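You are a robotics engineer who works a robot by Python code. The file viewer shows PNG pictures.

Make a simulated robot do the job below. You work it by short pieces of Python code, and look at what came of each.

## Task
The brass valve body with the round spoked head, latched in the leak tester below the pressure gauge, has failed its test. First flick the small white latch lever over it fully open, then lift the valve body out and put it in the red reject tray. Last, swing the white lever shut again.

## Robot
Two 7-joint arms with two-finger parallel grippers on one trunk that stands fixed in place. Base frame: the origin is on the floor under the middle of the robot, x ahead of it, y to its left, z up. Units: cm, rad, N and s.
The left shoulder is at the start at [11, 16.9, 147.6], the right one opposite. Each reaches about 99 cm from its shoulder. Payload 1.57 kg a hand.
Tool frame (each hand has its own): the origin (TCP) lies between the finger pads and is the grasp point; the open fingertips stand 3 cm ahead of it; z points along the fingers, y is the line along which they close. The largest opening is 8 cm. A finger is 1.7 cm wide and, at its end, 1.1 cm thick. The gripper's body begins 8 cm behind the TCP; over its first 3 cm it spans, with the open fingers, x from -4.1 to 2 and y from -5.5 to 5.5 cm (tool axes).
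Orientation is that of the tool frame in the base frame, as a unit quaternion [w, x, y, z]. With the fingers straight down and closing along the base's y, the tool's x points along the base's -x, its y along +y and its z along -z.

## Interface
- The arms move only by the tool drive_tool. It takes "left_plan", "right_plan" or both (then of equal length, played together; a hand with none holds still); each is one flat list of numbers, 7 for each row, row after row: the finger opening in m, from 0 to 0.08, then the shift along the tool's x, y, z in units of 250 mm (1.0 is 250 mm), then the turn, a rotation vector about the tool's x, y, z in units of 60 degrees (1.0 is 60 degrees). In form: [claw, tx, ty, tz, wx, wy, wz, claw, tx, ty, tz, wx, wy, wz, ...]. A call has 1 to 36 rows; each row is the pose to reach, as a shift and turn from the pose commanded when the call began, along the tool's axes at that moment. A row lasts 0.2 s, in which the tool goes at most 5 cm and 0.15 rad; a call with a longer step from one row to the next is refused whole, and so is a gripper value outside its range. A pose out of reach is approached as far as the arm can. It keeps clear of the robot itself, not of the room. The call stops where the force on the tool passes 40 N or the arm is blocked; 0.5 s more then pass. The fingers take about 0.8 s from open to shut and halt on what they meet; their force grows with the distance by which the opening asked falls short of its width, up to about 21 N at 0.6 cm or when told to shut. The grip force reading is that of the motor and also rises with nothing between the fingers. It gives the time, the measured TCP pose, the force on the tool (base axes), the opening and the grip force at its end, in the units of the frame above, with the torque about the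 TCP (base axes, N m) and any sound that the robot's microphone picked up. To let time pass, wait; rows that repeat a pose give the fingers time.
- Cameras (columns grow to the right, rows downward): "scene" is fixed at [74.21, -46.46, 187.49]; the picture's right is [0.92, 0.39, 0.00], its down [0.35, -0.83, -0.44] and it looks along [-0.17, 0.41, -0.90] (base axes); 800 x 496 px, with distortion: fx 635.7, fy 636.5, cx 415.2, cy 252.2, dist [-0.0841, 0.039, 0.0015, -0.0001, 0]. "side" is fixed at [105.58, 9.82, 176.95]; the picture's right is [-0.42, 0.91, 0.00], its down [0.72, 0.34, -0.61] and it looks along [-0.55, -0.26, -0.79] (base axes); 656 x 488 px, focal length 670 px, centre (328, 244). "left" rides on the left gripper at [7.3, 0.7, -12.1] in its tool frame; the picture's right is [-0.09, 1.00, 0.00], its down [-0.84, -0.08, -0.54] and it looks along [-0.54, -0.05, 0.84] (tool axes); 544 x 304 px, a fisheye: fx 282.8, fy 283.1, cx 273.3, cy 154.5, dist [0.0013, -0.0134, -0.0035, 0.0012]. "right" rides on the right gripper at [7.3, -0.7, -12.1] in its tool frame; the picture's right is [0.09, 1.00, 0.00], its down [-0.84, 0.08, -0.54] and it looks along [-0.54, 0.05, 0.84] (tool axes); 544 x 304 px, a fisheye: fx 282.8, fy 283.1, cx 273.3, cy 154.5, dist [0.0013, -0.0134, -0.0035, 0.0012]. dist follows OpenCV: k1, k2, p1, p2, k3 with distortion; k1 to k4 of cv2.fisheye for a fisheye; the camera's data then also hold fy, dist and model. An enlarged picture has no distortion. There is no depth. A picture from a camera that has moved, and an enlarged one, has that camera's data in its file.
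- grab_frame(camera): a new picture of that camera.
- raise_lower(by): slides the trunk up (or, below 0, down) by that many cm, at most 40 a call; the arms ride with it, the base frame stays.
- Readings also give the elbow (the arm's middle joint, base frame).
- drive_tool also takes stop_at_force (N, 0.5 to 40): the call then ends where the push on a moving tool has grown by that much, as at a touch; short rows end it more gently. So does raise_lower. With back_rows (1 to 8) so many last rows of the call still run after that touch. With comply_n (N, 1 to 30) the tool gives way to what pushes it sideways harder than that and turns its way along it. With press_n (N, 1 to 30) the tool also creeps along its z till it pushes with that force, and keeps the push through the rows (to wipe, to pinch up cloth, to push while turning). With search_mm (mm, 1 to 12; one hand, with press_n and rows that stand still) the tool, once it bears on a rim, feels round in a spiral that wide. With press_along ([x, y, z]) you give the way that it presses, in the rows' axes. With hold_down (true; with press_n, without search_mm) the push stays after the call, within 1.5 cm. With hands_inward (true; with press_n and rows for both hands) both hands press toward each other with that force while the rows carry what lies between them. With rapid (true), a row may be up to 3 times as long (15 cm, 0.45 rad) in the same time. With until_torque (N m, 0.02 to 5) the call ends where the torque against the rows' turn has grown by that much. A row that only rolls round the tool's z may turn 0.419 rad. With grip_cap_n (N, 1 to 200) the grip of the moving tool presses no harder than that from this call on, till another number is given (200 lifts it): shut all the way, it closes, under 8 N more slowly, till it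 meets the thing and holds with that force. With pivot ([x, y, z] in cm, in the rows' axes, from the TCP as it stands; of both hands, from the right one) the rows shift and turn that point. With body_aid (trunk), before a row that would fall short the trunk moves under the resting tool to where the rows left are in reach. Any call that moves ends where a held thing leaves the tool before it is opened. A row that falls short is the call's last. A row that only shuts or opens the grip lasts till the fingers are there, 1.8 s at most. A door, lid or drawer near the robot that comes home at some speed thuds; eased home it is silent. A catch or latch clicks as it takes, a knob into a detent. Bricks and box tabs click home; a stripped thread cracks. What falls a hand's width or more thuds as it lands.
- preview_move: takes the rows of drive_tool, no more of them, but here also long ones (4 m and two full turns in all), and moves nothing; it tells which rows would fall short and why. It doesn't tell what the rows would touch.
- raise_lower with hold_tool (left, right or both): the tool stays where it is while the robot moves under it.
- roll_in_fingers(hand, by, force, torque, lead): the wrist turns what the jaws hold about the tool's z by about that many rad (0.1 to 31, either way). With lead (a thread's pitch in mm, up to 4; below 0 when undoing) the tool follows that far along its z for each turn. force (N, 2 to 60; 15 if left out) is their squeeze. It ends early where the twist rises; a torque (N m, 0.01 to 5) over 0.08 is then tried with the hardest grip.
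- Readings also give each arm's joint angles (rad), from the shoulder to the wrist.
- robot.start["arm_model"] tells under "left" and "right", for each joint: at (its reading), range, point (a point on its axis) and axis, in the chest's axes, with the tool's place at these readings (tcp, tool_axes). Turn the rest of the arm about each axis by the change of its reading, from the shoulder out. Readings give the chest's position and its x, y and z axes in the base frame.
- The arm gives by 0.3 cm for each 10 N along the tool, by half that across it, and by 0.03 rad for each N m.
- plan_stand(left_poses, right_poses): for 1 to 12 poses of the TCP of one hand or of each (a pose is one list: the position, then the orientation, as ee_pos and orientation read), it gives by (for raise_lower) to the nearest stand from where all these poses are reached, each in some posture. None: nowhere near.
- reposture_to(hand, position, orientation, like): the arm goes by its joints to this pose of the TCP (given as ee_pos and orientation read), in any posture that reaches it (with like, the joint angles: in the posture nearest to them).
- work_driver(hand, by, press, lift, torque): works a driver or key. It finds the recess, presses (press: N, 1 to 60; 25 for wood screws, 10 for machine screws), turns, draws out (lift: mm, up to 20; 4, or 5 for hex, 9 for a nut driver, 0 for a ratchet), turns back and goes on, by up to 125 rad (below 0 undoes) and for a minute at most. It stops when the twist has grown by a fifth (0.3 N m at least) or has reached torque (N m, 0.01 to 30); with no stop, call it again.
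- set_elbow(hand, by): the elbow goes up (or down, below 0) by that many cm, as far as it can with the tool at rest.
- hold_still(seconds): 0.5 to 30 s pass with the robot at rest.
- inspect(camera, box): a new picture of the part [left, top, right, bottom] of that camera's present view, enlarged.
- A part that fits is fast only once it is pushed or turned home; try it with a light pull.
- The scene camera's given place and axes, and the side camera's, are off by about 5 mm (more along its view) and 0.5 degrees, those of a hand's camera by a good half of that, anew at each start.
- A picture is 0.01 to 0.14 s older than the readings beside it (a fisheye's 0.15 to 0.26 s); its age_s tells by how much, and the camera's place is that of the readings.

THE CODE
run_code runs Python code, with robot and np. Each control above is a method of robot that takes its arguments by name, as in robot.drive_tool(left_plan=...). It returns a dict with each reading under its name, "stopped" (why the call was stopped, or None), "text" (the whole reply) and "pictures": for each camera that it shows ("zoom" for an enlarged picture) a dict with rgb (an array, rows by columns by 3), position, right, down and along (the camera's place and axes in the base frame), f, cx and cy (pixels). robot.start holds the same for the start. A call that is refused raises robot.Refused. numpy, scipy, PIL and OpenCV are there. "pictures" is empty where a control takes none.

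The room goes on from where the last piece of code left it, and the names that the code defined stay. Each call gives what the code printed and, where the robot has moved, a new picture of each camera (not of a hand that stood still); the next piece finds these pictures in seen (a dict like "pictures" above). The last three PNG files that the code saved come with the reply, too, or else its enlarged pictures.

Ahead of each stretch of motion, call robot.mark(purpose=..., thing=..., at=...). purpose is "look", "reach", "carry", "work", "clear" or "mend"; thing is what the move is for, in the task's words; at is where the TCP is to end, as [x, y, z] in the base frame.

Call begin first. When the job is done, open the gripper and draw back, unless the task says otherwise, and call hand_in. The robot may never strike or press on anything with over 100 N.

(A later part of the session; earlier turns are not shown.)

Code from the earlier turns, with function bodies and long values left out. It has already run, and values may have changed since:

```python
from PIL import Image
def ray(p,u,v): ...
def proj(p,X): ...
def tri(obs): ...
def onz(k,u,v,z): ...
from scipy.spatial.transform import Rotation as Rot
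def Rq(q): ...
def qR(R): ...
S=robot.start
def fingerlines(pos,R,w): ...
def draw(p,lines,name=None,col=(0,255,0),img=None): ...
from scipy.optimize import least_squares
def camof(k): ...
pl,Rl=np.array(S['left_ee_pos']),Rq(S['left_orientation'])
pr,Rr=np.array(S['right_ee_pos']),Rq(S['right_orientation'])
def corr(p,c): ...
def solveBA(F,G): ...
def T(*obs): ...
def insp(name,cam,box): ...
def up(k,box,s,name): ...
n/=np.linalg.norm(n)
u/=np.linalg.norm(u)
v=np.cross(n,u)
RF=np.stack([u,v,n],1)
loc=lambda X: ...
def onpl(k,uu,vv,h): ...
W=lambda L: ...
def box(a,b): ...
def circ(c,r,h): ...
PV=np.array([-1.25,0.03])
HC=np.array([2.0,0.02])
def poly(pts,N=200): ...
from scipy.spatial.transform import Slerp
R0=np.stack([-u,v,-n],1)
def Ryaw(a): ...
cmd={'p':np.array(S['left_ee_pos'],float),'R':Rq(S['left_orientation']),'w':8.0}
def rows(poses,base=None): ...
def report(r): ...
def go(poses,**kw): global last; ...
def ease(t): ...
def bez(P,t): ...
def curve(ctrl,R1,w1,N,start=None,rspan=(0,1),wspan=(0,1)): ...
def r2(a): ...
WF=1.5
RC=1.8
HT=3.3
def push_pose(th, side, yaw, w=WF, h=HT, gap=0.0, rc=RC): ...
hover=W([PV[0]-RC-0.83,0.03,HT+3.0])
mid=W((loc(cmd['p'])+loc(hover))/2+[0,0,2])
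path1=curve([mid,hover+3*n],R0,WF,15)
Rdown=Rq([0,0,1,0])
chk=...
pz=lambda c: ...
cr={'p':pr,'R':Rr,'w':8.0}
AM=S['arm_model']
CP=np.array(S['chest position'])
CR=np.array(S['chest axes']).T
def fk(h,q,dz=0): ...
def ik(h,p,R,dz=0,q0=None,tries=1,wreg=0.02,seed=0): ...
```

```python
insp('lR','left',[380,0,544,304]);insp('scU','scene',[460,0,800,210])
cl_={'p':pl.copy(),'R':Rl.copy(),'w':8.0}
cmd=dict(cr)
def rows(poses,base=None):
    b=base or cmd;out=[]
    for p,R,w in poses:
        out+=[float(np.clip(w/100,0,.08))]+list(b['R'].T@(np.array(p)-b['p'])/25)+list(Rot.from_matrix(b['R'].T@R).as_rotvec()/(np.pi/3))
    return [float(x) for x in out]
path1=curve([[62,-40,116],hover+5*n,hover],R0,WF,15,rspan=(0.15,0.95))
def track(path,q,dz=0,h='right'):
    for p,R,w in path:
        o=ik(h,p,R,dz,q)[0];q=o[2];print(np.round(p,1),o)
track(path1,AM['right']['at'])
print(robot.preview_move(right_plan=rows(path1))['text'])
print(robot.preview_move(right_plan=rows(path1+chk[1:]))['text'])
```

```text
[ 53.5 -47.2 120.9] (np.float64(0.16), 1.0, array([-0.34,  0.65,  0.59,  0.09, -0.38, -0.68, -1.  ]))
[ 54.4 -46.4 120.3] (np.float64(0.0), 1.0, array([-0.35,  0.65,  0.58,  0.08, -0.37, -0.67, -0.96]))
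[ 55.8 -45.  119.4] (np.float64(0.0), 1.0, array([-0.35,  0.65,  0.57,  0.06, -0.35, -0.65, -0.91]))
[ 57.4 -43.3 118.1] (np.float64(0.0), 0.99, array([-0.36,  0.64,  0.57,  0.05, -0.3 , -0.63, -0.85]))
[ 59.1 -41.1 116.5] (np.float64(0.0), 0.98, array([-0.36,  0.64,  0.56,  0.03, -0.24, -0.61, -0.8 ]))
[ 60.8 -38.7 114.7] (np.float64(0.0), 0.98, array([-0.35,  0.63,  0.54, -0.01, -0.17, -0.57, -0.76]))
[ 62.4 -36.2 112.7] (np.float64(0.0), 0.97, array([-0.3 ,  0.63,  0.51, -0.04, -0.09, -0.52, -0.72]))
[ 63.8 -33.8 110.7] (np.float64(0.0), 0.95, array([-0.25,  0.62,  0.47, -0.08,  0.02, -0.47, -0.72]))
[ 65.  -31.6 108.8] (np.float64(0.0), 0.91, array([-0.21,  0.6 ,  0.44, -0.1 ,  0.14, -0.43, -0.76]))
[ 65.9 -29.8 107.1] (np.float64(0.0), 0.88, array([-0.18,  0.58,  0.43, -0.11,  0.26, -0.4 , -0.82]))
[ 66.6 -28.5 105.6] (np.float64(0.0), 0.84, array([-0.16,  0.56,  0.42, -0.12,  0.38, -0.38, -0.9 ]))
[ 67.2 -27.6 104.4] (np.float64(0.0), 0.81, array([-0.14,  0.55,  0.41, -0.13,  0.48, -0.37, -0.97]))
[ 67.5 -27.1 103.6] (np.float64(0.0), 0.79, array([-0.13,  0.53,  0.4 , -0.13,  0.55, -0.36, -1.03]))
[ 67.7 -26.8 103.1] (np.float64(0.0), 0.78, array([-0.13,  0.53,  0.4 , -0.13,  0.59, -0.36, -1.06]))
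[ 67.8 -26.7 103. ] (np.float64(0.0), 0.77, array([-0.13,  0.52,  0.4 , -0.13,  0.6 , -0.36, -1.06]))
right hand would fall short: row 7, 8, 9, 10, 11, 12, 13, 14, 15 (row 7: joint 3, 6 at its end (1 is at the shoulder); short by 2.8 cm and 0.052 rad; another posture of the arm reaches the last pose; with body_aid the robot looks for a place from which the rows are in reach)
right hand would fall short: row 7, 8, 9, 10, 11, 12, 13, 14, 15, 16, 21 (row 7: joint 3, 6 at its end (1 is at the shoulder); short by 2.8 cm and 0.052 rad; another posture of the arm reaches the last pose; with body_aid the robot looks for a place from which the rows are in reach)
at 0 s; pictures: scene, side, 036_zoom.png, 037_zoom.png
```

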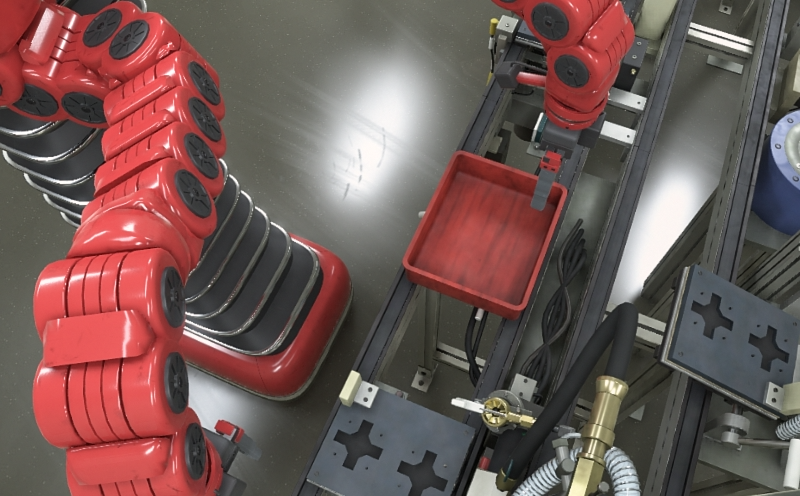

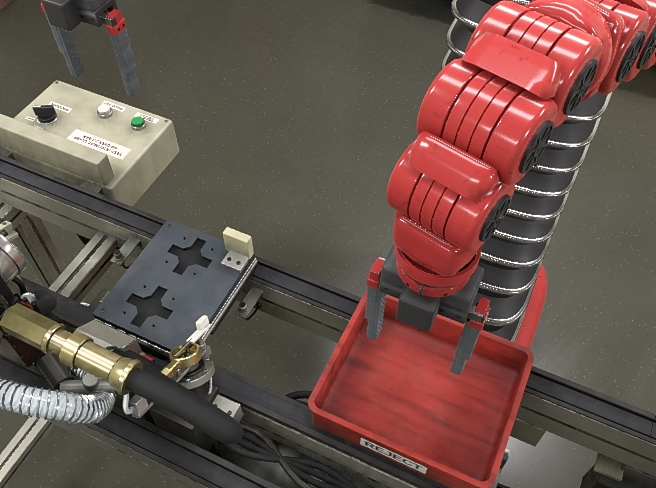

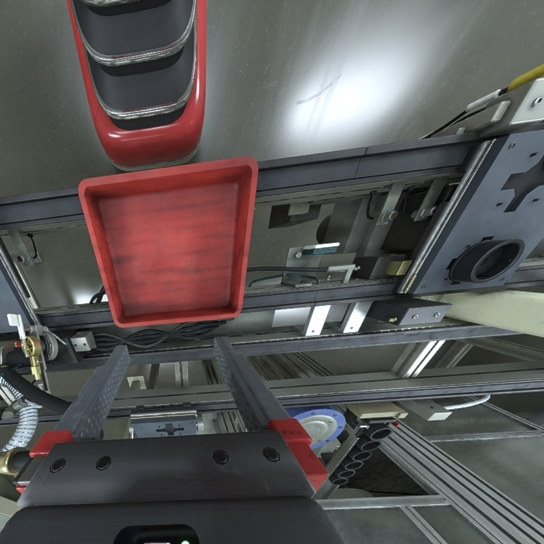

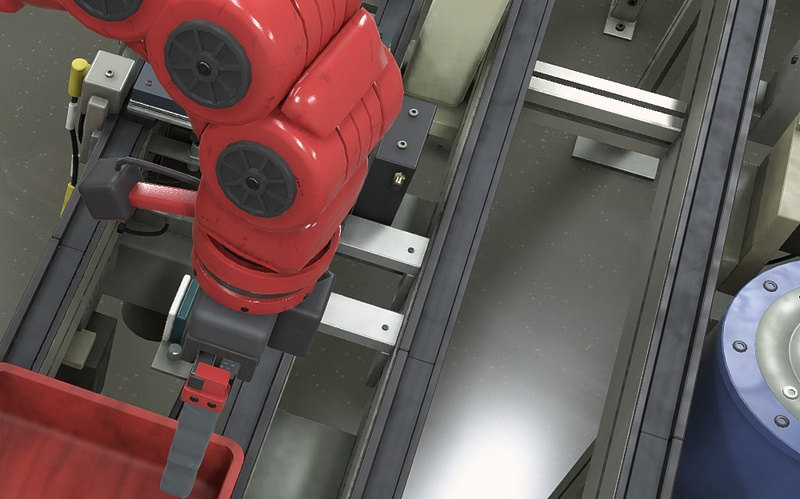

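```python
for c1 in ([62,-40,116],[62,-42,110],[66,-42,112],[68,-36,114]):
  for c2 in (hover+5*n,hover+[0,-2,4]):
    for rs in ((0.15,.95),(0.35,1),(0.5,1)):
        pth=curve([c1,c2,hover],R0,WF,16,rspan=rs)
        print(c1,np.round(c2),rs,robot.preview_move(right_plan=rows(pth+chk[1:6]))['text'][:200])
```

```text
[62, -40, 116] [ 66. -29. 107.] (0.15, 0.95) right hand would fall short: row 7, 8, 9, 10, 11, 12, 13, 14, 15, 16, 17 (row 7: joint 3, 6 at its end (1 is at the shoulder); short by 1.4 cm and 0.035 rad; another posture of the arm reaches the las
[62, -40, 116] [ 66. -29. 107.] (0.35, 1) every row is in reach
[62, -40, 116] [ 66. -29. 107.] (0.5, 1) right hand would fall short: row 13, 14, 15, 16 (row 13: joint 2, 3 at its end (1 is at the shoulder); short by 1.3 cm and 0.105 rad; another posture of the arm reaches the last pose; with body_aid th
[62, -40, 116] [ 68. -29. 107.] (0.15, 0.95) every row is in reach
[62, -40, 116] [ 68. -29. 107.] (0.35, 1) right hand would fall short: row 12, 13, 14, 15, 16 (row 12: joint 2, 3 at its end (1 is at the shoulder); short by 1.8 cm and 0.07 rad; another posture of the arm reaches the last pose; with body_aid
[62, -40, 116] [ 68. -29. 107.] (0.5, 1) right hand would fall short: row 13, 14, 15, 16 (row 13: joint 2, 3 at its end (1 is at the shoulder); short by 0.5 cm and 0.035 rad; another posture of the arm reaches the last pose; with body_aid th
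[62, -42, 110] [ 66. -29. 107.] (0.15, 0.95) right hand would fall short: row 8, 9, 10, 11 (row 8: joint 3, 6 at its end (1 is at the shoulder); short by 3.0 cm and 0.052 rad; another posture of the arm reaches the last pose; with body_aid the r
[62, -42, 110] [ 66. -29. 107.] (0.35, 1) right hand would fall short: row 11, 12, 13, 14, 15, 16 (row 11: joint 2, 3 at its end (1 is at the shoulder); short by 2.1 cm and 0.087 rad; another posture of the arm reaches the last pose; with bod
[62, -42, 110] [ 66. -29. 107.] (0.5, 1) right hand would fall short: row 13, 14, 15, 16 (row 13: joint 2, 3 at its end (1 is at the shoulder); short by 1.2 cm and 0.105 rad; another posture of the arm reaches the last pose; with body_aid th
[62, -42, 110] [ 68. -29. 107.] (0.15, 0.95) every row is in reach
[62, -42, 110] [ 68. -29. 107.] (0.35, 1) right hand would fall short: row 12, 13, 14, 15, 16 (row 12: joint 2, 3 at its end (1 is at the shoulder); short by 0.8 cm and 0.035 rad; another posture of the arm reaches the last pose; with body_ai
[62, -42, 110] [ 68. -29. 107.] (0.5, 1) right hand would fall short: row 13, 14, 15, 16 (row 13: joint 2, 3 at its end (1 is at the shoulder); short by 0.4 cm and 0.035 rad; another posture of the arm reaches the last pose; with body_aid th
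[66, -42, 112] [ 66. -29. 107.] (0.15, 0.95) every row is in reach
[66, -42, 112] [ 66. -29. 107.] (0.35, 1) right hand would fall short: row 12, 13, 14, 15, 16 (row 12: joint 2, 3 at its end (1 is at the shoulder); short by 1.7 cm and 0.07 rad; another posture of the arm reaches the last pose; with body_aid
[66, -42, 112] [ 66. -29. 107.] (0.5, 1) right hand would fall short: row 13, 14, 15, 16 (row 13: joint 2, 3 at its end (1 is at the shoulder); short by 0.9 cm and 0.07 rad; another posture of the arm reaches the last pose; with body_aid the
[66, -42, 112] [ 68. -29. 107.] (0.15, 0.95) right hand would fall short: row 11, 12, 13, 14, 15, 16 (row 11: joint 2, 3 at its end (1 is at the shoulder); short by 1.1 cm and 0.035 rad; another posture of the arm reaches the last pose; with bod
[66, -42, 112] [ 68. -29. 107.] (0.35, 1) right hand would fall short: row 13, 14, 15, 16 (row 13: joint 2, 3 at its end (1 is at the shoulder); short by 1.2 cm and 0.07 rad; another posture of the arm reaches the last pose; with body_aid the
[66, -42, 112] [ 68. -29. 107.] (0.5, 1) right hand would fall short: row 14, 15, 16 (row 14: joint 2, 3 at its end (1 is at the shoulder); short by 0.8 cm and 0.087 rad; another posture of the arm reaches the last pose; with body_aid the ro
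[68, -36, 114] [ 66. -29. 107.] (0.15, 0.95) every row is in reach
[68, -36, 114] [ 66. -29. 107.] (0.35, 1) right hand would fall short: row 12, 13, 14, 15, 16 (row 12: joint 2, 3 at its end (1 is at the shoulder); short by 1.5 cm and 0.07 rad; another posture of the arm reaches the last pose; with body_aid
[68, -36, 114] [ 66. -29. 107.] (0.5, 1) right hand would fall short: row 13, 14, 15, 16 (row 13: joint 2, 3 at its end (1 is at the shoulder); short by 0.9 cm and 0.087 rad; another posture of the arm reaches the last pose; with body_aid th
[68, -36, 114] [ 68. -29. 107.] (0.15, 0.95) right hand would fall short: row 11, 12, 13, 14, 15, 16 (row 11: joint 2, 3 at its end (1 is at the shoulder); short by 1.9 cm and 0.052 rad; another posture of the arm reaches the last pose; with bod
[68, -36, 114] [ 68. -29. 107.] (0.35, 1) right hand would fall short: row 13, 14, 15, 16 (row 13: joint 2, 3 at its end (1 is at the shoulder); short by 1.1 cm and 0.07 rad; another posture of the arm reaches the last pose; with body_aid the
[68, -36, 114] [ 68. -29. 107.] (0.5, 1) right hand would fall short: row 14, 15, 16 (row 14: joint 2, 3 at its end (1 is at the shoulder); short by 0.8 cm and 0.087 rad; another posture of the arm reaches the last pose; with body_aid the ro
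at 0 s; pictures: scene, side
```

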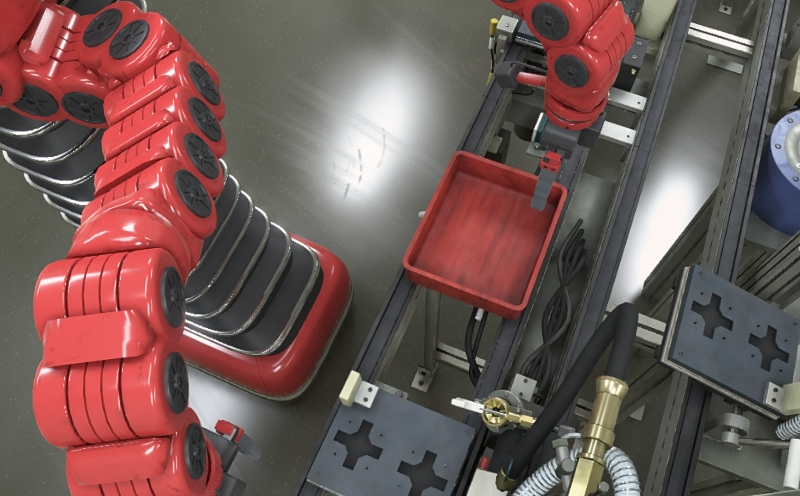

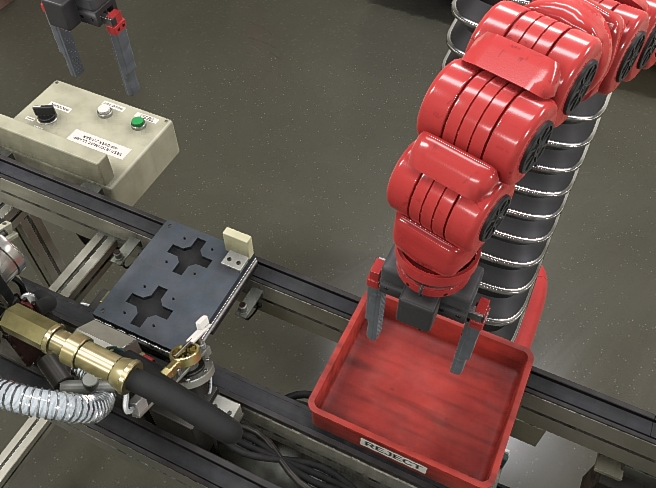

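```python
def ik3(h,p,R,q3,q0,dz=0):
    def f(x):
        q=np.insert(x,2,q3);P,Rt=fk(h,q,dz);return np.r_[P[-1]-p,20*Rot.from_matrix(Rt@R.T).as_rotvec()]
    r=least_squares(f,np.delete(np.array(q0,float),2));return np.insert(r.x,2,q3),np.linalg.norm(r.fun)
for q3 in (.55,.45,.35,.25,.15,0,-.15):
    q,e=ik3('right',hover,R0,q3,[0,.5,.2,0,.6,-.4,-.7]);print(q.round(2),round(e,2),fk('right',q)[0][[3,5]].round(1).tolist())
qh,e=ik3('right',hover,R0,.3,[0,.5,.2,0,.6,-.4,-.7])
qs=np.array(AM['right']['at'])
for t in np.linspace(0,1,11):
    Pp,Rt=fk('right',qs+(qh-qs)*t);print(Pp[-1].round(1),loc(Pp[-1]),Rt[:,2].round(2),Pp[5].round(1))
```

```text
[-0.35  0.49  0.55 -0.07  0.64 -0.43 -1.03] 0.0 [[47.3, -28.5, 134.4], [60.3, -34.5, 121.5]]
[-0.2   0.52  0.45 -0.11  0.6  -0.38 -1.06] 0.0 [[48.1, -30.8, 135.9], [60.3, -34.5, 121.5]]
[-0.06  0.53  0.35 -0.14  0.6  -0.35 -1.05] 0.0 [[48.7, -32.6, 136.8], [60.3, -34.5, 121.5]]
[ 0.08  0.53  0.25 -0.15  0.63 -0.32 -1.03] 0.0 [[49.1, -34.0, 137.1], [60.3, -34.5, 121.5]]
[ 0.2   0.53  0.15 -0.16  0.64 -0.31 -0.98] 0.0 [[49.2, -34.9, 137.2], [60.3, -34.5, 121.5]]
[ 0.39  0.53  0.   -0.14  0.64 -0.3  -0.86] 0.0 [[48.8, -35.8, 136.8], [60.3, -34.5, 121.5]]
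[ 0.57  0.52 -0.15 -0.11  0.57 -0.31 -0.66] 0.0 [[47.5, -36.2, 135.8], [60.3, -34.5, 121.5]]
[ 52.7 -47.4 121.3] [-11.19 -10.93  34.85] [ 0.  0. -1.] [ 52.7 -47.4 142.8]
[ 56.  -46.5 119.7] [ -8.73 -11.13  31.97] [ 0.05 -0.   -1.  ] [ 55.  -46.4 141.1]
[ 59.1 -45.  117.9] [ -6.61 -10.8   28.83] [ 0.09  0.02 -1.  ] [ 57.  -45.4 139.3]
[ 61.7 -43.  115.9] [ -4.9  -10.01  25.54] [ 0.14  0.05 -0.99] [ 58.6 -44.1 137.2]
[ 63.8 -40.7 113.9] [-3.63 -8.85 22.22] [ 0.18  0.1  -0.98] [ 59.9 -42.8 135. ]
[ 65.5 -38.2 111.9] [-2.78 -7.4  19.  ] [ 0.22  0.15 -0.96] [ 60.8 -41.5 132.7]
[ 66.8 -35.6 110. ] [-2.32 -5.79 15.95] [ 0.25  0.21 -0.95] [ 61.3 -40.1 130.3]
[ 67.6 -33.  108.1] [-2.23 -4.14 13.13] [ 0.28  0.26 -0.92] [ 61.5 -38.6 128. ]
[ 68.  -30.6 106.4] [-2.47 -2.55 10.59] [ 0.31  0.3  -0.9 ] [ 61.3 -37.2 125.7]
[ 68.1 -28.5 104.6] [-3.02 -1.14  8.32] [ 0.33  0.34 -0.88] [ 60.9 -35.8 123.6]
[ 67.8 -26.7 103. ] [-3.88  0.03  6.3 ] [ 0.35  0.36 -0.86] [ 60.3 -34.5 121.5]
at 0 s; pictures: none, as the robot has not moved
```

```python
def report(r,h='right'):
    p=np.array(r[h+'_ee_pos']);R=Rq(r[h+'_orientation'])
    print('stopped:',r['stopped'],'| t',r['time'],'| pos',p,'loc',loc(p),'| err loc',((p-cmd['p'])@RF).round(2),np.degrees(Rot.from_matrix(R@cmd['R'].T).as_rotvec()@RF).round(2))
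    print(' F loc',(np.array(r[h+'_ft_force'])@RF).round(1),'F',r[h+'_ft_force'],'M',r[h+'_moment'],'w',r[h+'_width'],'grip',r[h+'_grip_force'],'q',r[h+'_joint angles'],'chest',r['chest position'])
    ex=[l for l in r['text'].split('\n') if not l.startswith(('left_','right_','chest','time','trunk'))]
    if ex: print(ex)
def go(poses,**kw):
    global last
    r=robot.drive_tool(right_plan=rows(poses),**kw);last=r
    if r['stopped'] is None: cmd.update(p=np.array(poses[-1][0],float),R=poses[-1][1],w=poses[-1][2])
    else: cmd.update(p=np.array(r['right_ee_pos'],float),R=Rq(r['right_orientation']))
    report(r);return r
fl=lambda a:[float(x) for x in a]
robot.mark(purpose="reach",thing="white latch lever",at=fl(hover-3*n))
r=robot.reposture_to(hand="right",position=fl(hover),orientation=fl(qR(R0)),like=fl(qh));last=r
cmd.update(p=hover.copy(),R=R0.copy(),w=8.0);report(r)
```

```text
stopped: None | t 3.9 | pos [ 67.88 -26.73 102.96] loc [-3.79  0.01  6.28] | err loc [ 0.09 -0.02 -0.02] [-0.17  0.11  0.12]
 F loc [ 0.2 -0.   0.5] F [0.0, -0.2, 0.5] M [-0.04, 0.02, -0.01] w 7.99 grip 0.1 q [-0.173, 0.271, 0.51, 0.271, 1.197, -0.592, -0.23] chest [0.47, -0.06, 138.85]
at 4 s; pictures: scene, right, side
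```

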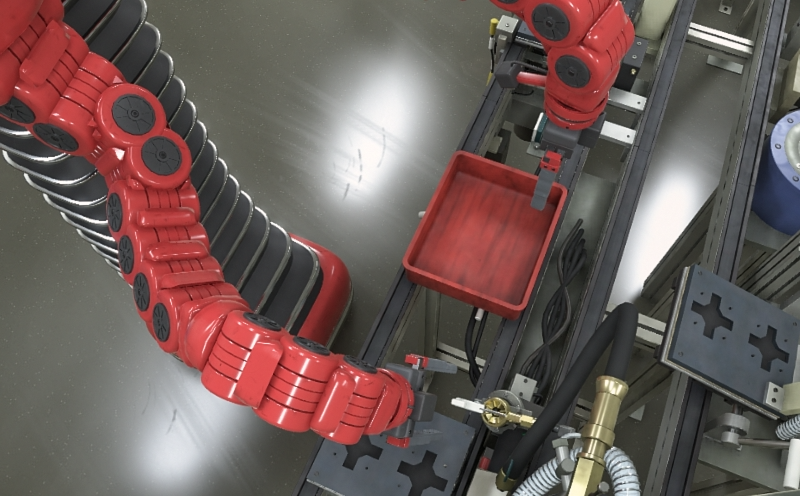

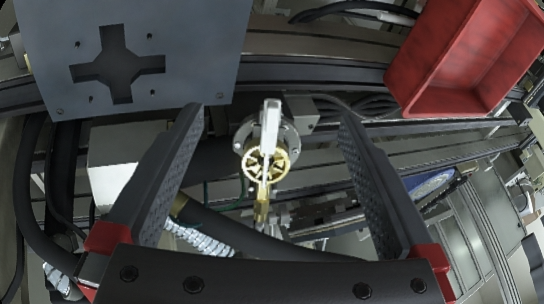

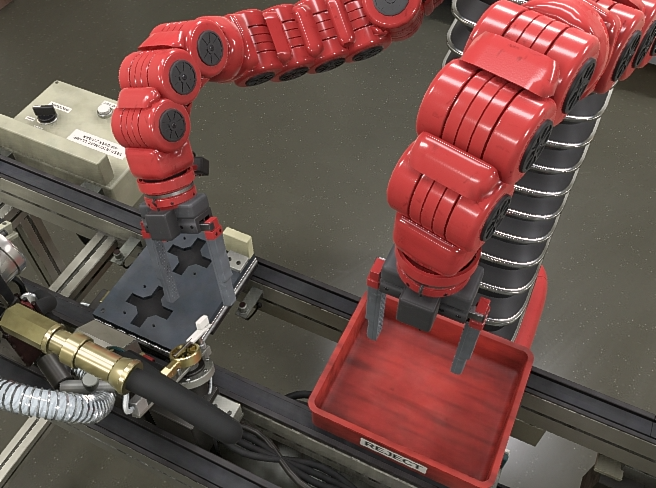

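```python
print(fk('right',last['right_joint angles'])[0].round(1),last['right_elbow'])
def levermodel(th):
    L=box([-3.8,-.35,-.02],[-1.9,.41,1.27])+box([-3.85,-.57,-.5],[.55,.63,-.02])+box([0,-.12,-.5],[3.95,.18,0]);out=[]
    for l in L:
        l=l.copy();l[:,:2]=(l[:,:2]-PV)@r2(th).T+PV;out.append(W(l))
    return out
valve=[circ(HC,1.95,-.7),circ(HC,1.95,-2.0)]+box([3.9,-.6,-1.9],[5.95,.62,-.7])+box([5.95,-.8,-2.05],[7.45,.8,-.55])+box([7.45,-.6,-1.9],[8.6,.6,-.7])
VM=[W(l) for l in valve]
p=insp('rA','right',[205,90,335,235])
draw(p,levermodel(0)+VM,'a.png',(255,0,0));Image.fromarray(p['rgb']).save('b.png')
p=insp('siA','side',[135,255,275,385])
im=draw(p,fingerlines(np.array(last['right_ee_pos']),Rq(last['right_orientation']),8.15));draw(p,levermodel(0),'c.png',(255,0,0),im)
```

```text
[[ 11.  -16.9 147.6]
 [ 19.9 -15.3 133. ]
 [ 28.  -17.2 125.8]
 [ 42.1 -34.4 120.1]
 [ 47.  -35.8 122.8]
 [ 61.2 -35.8 120.7]
 [ 63.3 -33.7 115.5]
 [ 68.8 -28.1 102.1]] [40.28, -32.2, 120.13]
at 4 s; pictures: a.png, b.png, c.png
```

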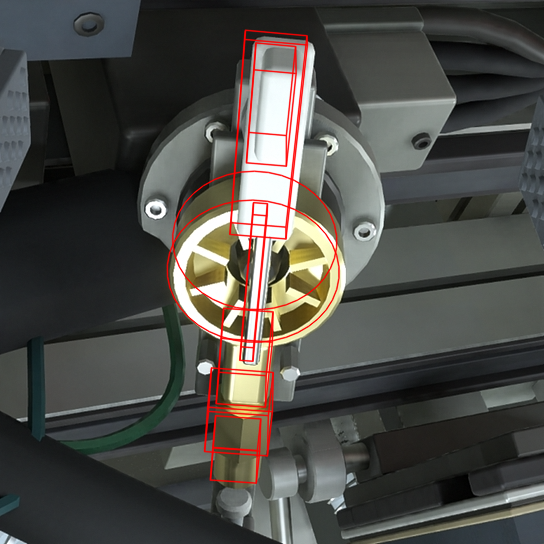

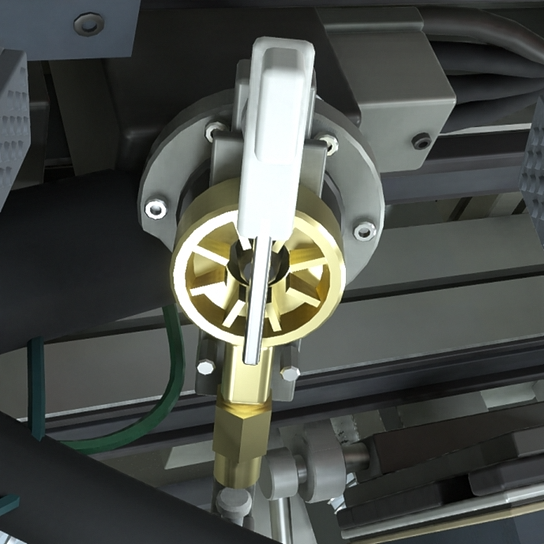

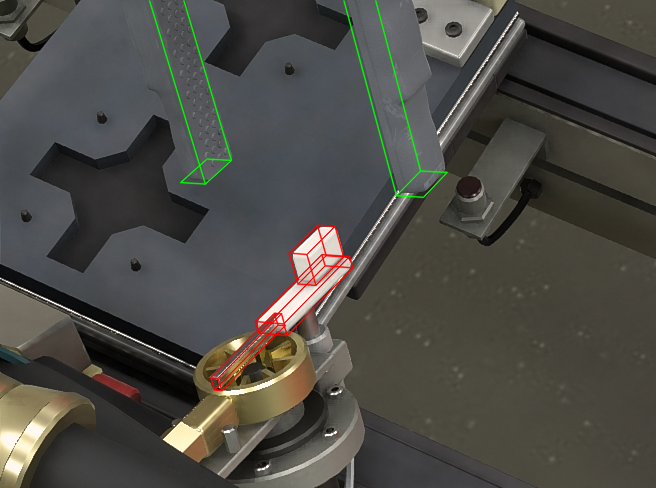

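```python
PV=np.array([-1.22,0.07]);HC=np.array([2.02,0.06])
print(robot.preview_move(right_plan=rows(chk[1:6]))['text'])
for tp in ([62,0,93.5],[64,2,93.5],[62,4,93.5]):
    st=chk[5];pth=curve([[68,-12,110],np.array(tp)+[0,0,16],tp],Rdown,3.9,16,start=st,rspan=(0,.8))
    print(tp,robot.preview_move(right_plan=rows(chk[1:6]+pth))['text'])
forkp=W([PV[0]-RC-0.83,PV[1],HT])
pth=curve([cmd['p'],forkp],R0,WF,8,wspan=(0,.75))
r=go(pth+[pth[-1]]*2)
```

```text
every row is in reach
[62, 0, 93.5] every row is in reach
[64, 2, 93.5] every row is in reach
[62, 4, 93.5] every row is in reach
stopped: None | t 6.3 | pos [ 68.78 -25.6  100.4 ] loc [-3.92  0.09  3.34] | err loc [-0.07  0.02  0.04] [0.05 0.1  0.07]
 F loc [-0.5  0.7  0.1] F [-0.6, 0.6, 0.1] M [-0.03, 0.02, -0.02] w 1.47 grip 0.0 q [-0.194, 0.271, 0.478, 0.251, 1.131, -0.569, -0.271] chest [0.46, -0.06, 138.85]
["right joints allow a turn about the tool's z of: [3.491, -2.793]"]
at 6 s; pictures: scene, right, side
```

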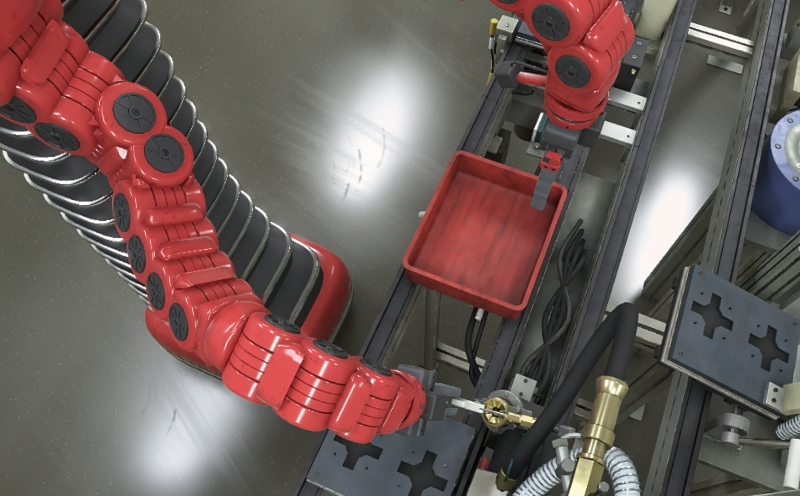

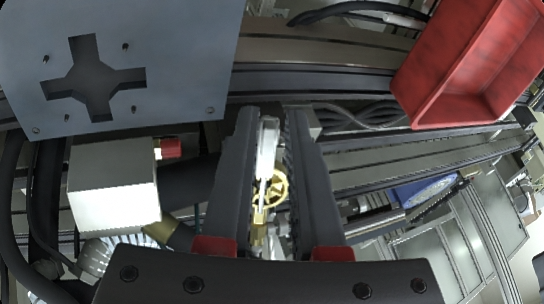

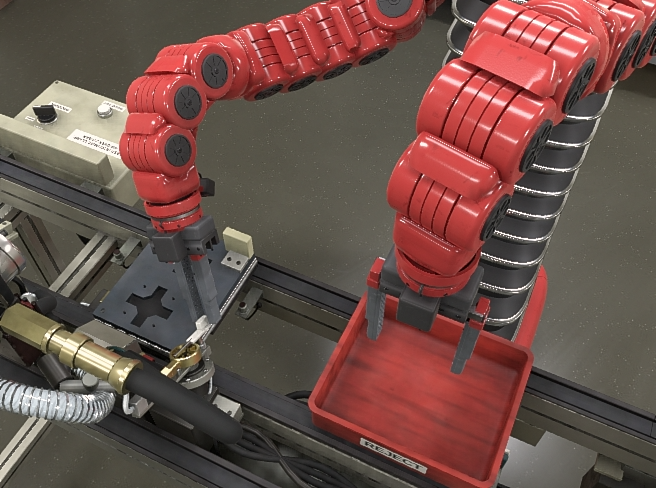

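```python
def look(th=0,rbox=[215,85,335,205]):
    FLs=fingerlines(np.array(last['right_ee_pos']),Rq(last['right_orientation']),last['right_width']+.15);ims=[]
    for nm,c,b in (('rA','right',rbox),('siA','side',[145,295,255,380]),('scA','scene',[425,365,555,455])):
        p=insp(nm,c,b);im=draw(p,FLs);im=draw(p,levermodel(th),None,(255,0,0),im);Image.fromarray(np.hstack([p['rgb'],im])).save(nm+'.png')
look(0)
```

```text
at 6 s; pictures: rA.png, siA.png, scA.png
```

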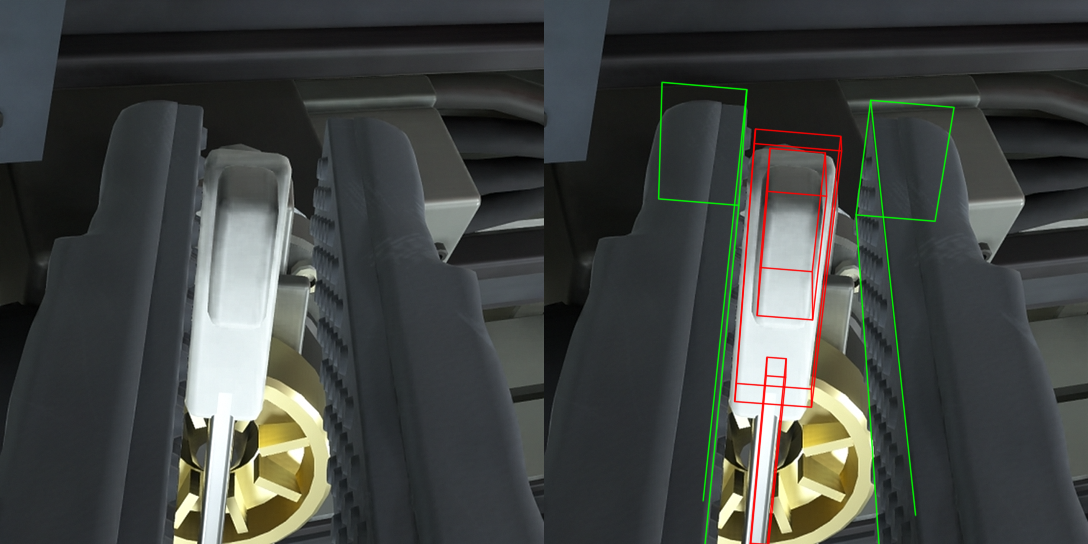

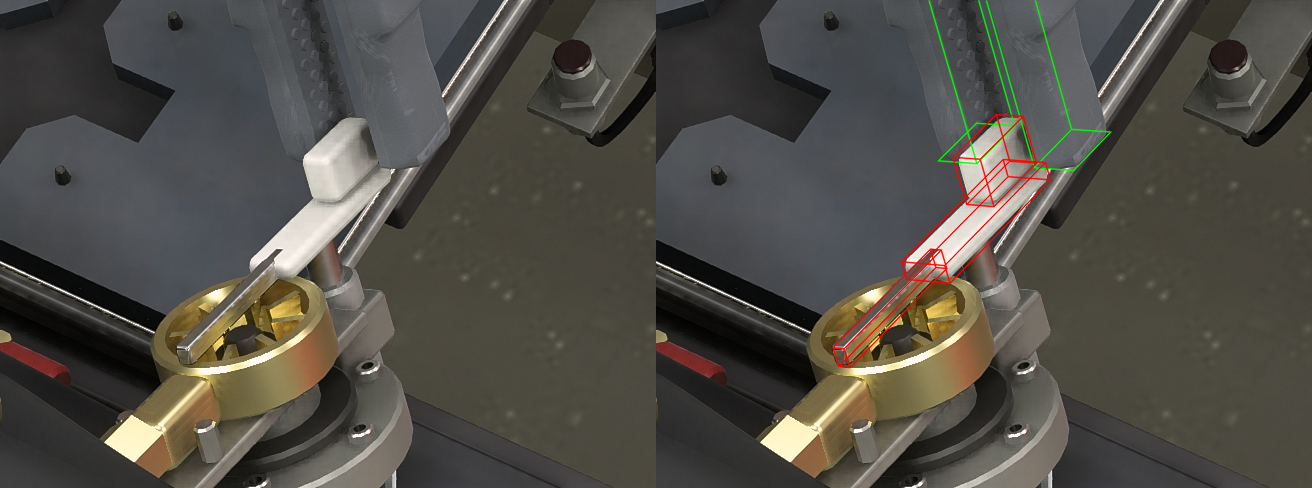

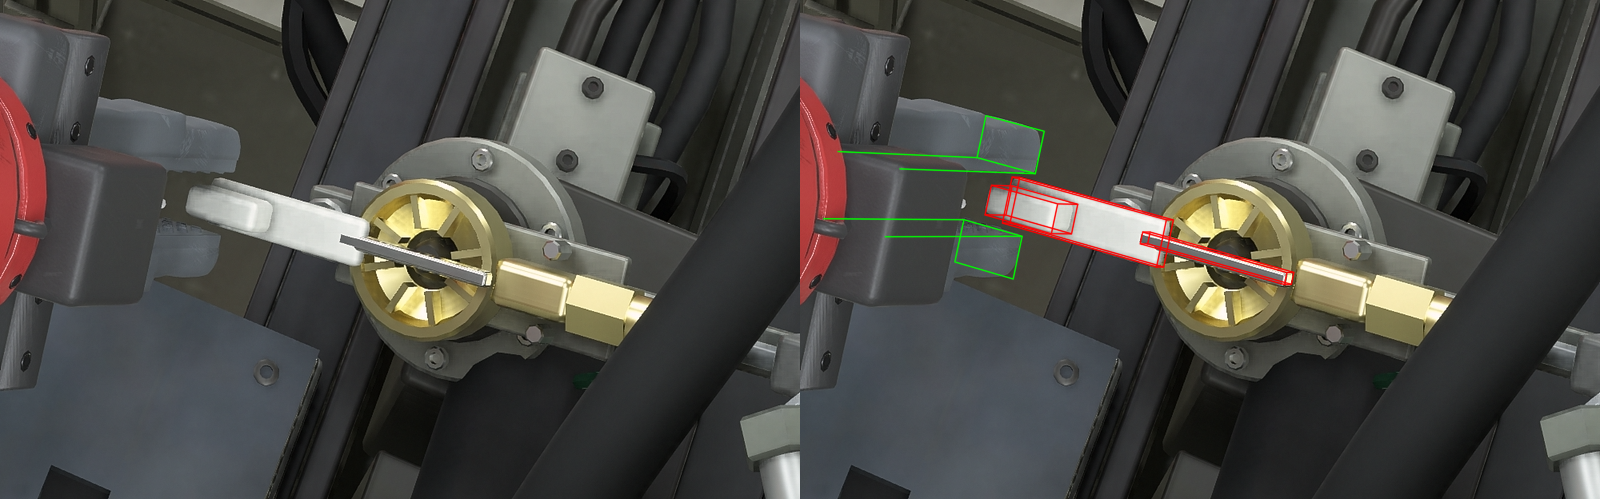

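```python
PV=np.array([-1.23,0.04]);HC=np.array([2.01,0.04])
def sweep(side,ths,yk=0.25): return [push_pose(side*t,side,side*t*yk) for t in ths]
ths=list(np.linspace(0,0.2,6))+list(np.linspace(0.2,1.85,27)[1:])
pth=[push_pose(0,1,0,gap=g) for g in (0.28,0.12)]+sweep(1,ths)
robot.mark(purpose="work",thing="white latch lever (flick open)",at=fl(pth[-1][0]))
r=go(pth,stop_at_force=5)
def theta_from(side):
    p=loc(last['right_ee_pos']);R=Rq(last['right_orientation']);yaw=Rot.from_matrix(R@R0.T).as_rotvec()@n
    c=p[:2]+r2(yaw)@np.array([0.83,side*(WF/2+.05)])-PV
    return np.arctan2(-c[1],-c[0])+side*np.arcsin(0.38/np.linalg.norm(c)),yaw
th,yw=theta_from(1);print(th,yw);look(th)
```

```text
stopped: stopped in row 8 (right hand): the force on the tool changed by as much as was asked; the commanded pose now lies on the row's line, as far along as the tool got | t 8.4 | pos [ 68.91 -25.93 100.24] loc [-3.87 -0.29  3.28] | err loc [0. 0. 0.] [0. 0. 0.]
 F loc [1.9 2.8 1.1] F [0.9, 2.2, 2.6] M [0.05, 0.01, -0.02] w 1.53 grip 1.0 q [-0.176, 0.274, 0.468, 0.248, 1.119, -0.569, -0.325] chest [0.47, -0.02, 138.85]
["right joints allow a turn about the tool's z of: [3.491, -2.618]", "stopped in row 8 (right hand): the force on the tool changed by as much as was asked; the commanded pose now lies on the row's line, as far along as the tool got"]
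-0.0654545991503018 0.03871801401063002
at 8 s; pictures: scene, right, side, rA.png, siA.png, scA.png
```

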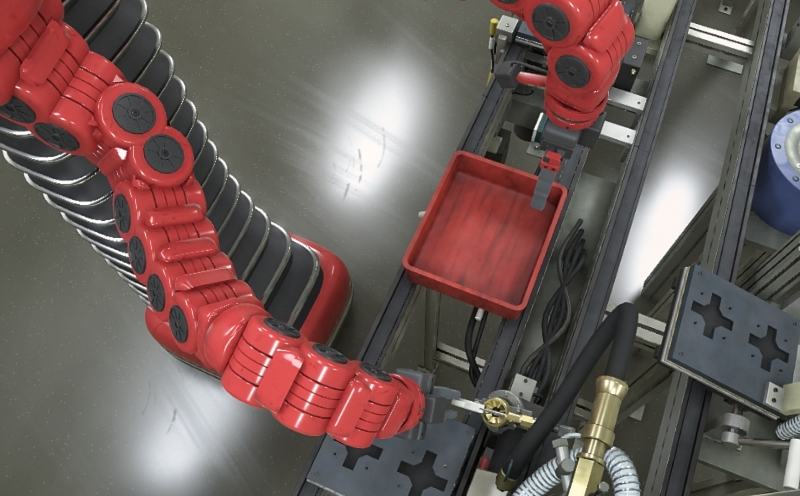

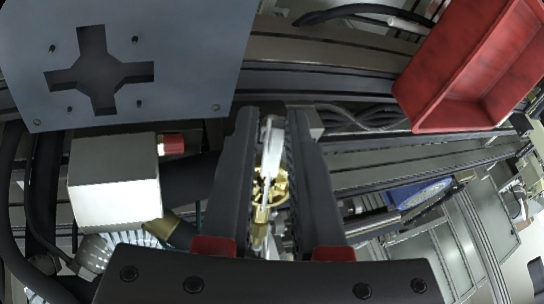

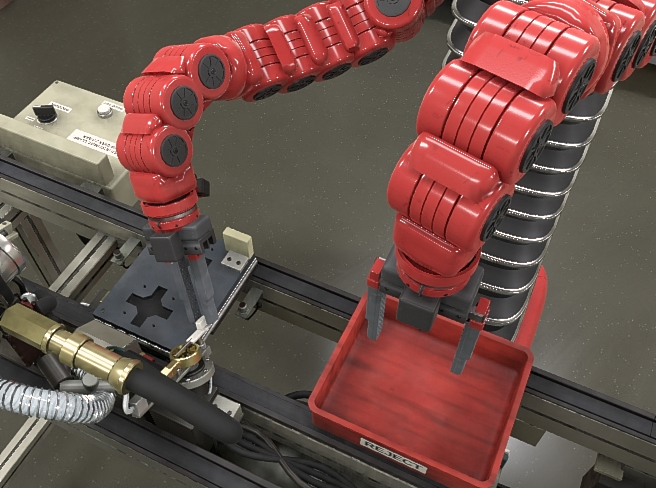

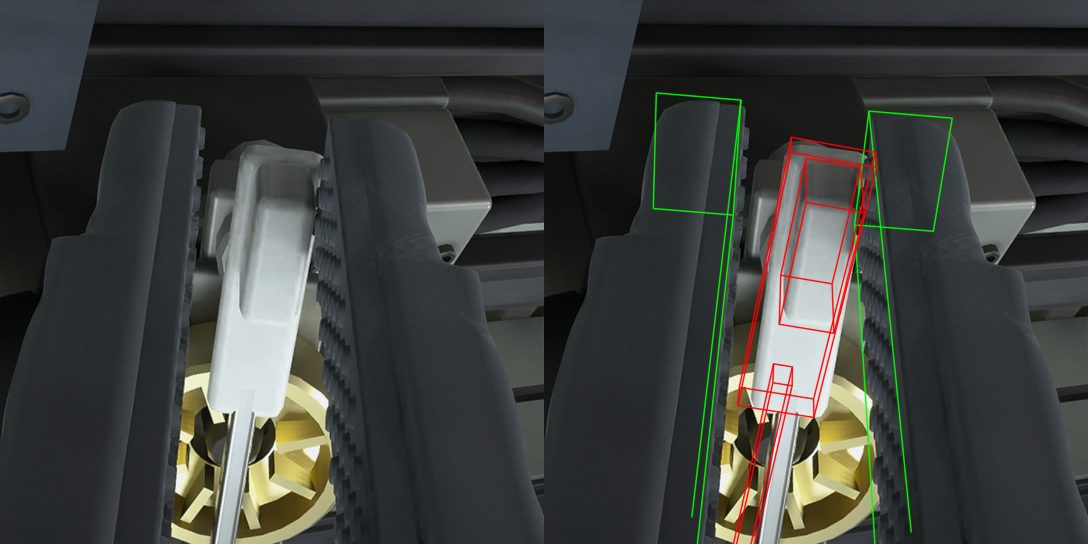

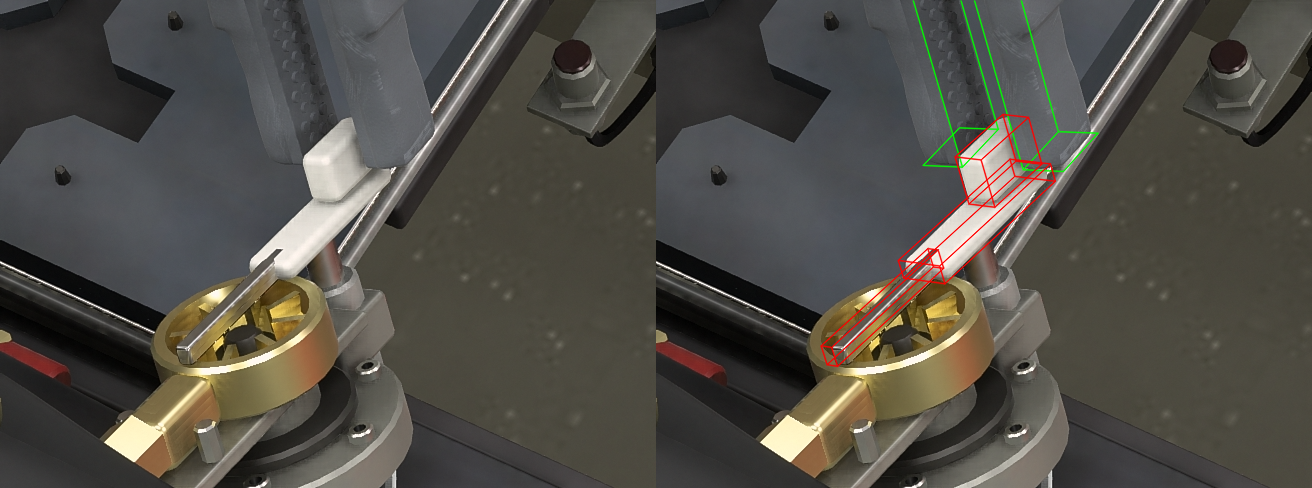

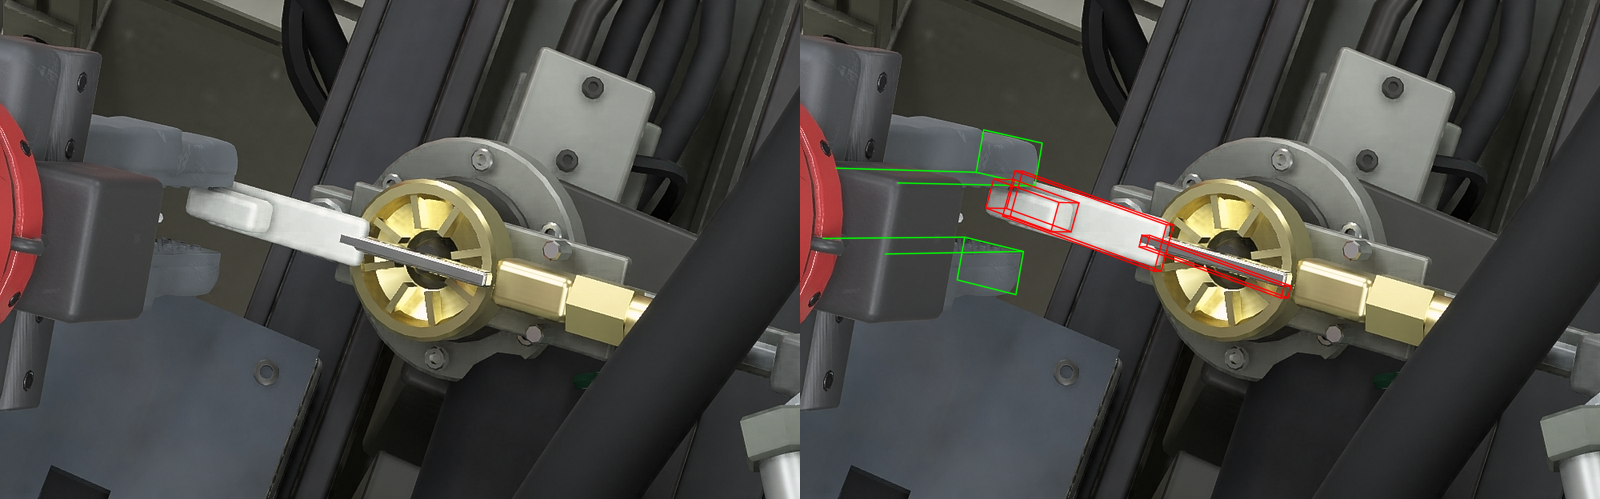

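```python
ths=list(np.linspace(0,0.2,5))+list(np.linspace(0.2,1.85,27)[1:])
pth=[push_pose(0,-1,0,gap=g) for g in (0.6,0.3,0.12)]+sweep(-1,ths)
robot.mark(purpose="work",thing="white latch lever (flick open)",at=fl(pth[-1][0]))
r=go(pth,stop_at_force=6)
th,yw=theta_from(-1);print(th,yw);look(th)
```

```text
stopped: stopped in row 30 (right hand): the force on the tool changed by as much as was asked; the commanded pose now lies on the row's line, as far along as the tool got | t 14.9 | pos [ 69.78 -23.19 101.85] loc [-2.39  2.66  3.38] | err loc [0. 0. 0.] [0. 0. 0.]
 F loc [-1.2 -0.3 -0.2] F [-1.0, -0.2, -0.7] M [0.0, 0.04, -0.01] w 1.49 grip 0.6 q [-0.304, 0.278, 0.518, 0.241, 1.145, -0.569, 0.138] chest [0.46, -0.06, 138.85]
["right joints allow a turn about the tool's z of: [2.967, -3.142]", "stopped in row 30 (right hand): the force on the tool changed by as much as was asked; the commanded pose now lies on the row's line, as far along as the tool got"]
-1.3896488709969468 -0.3692476225422879
at 15 s; pictures: scene, right, side, rA.png, siA.png, scA.png
```

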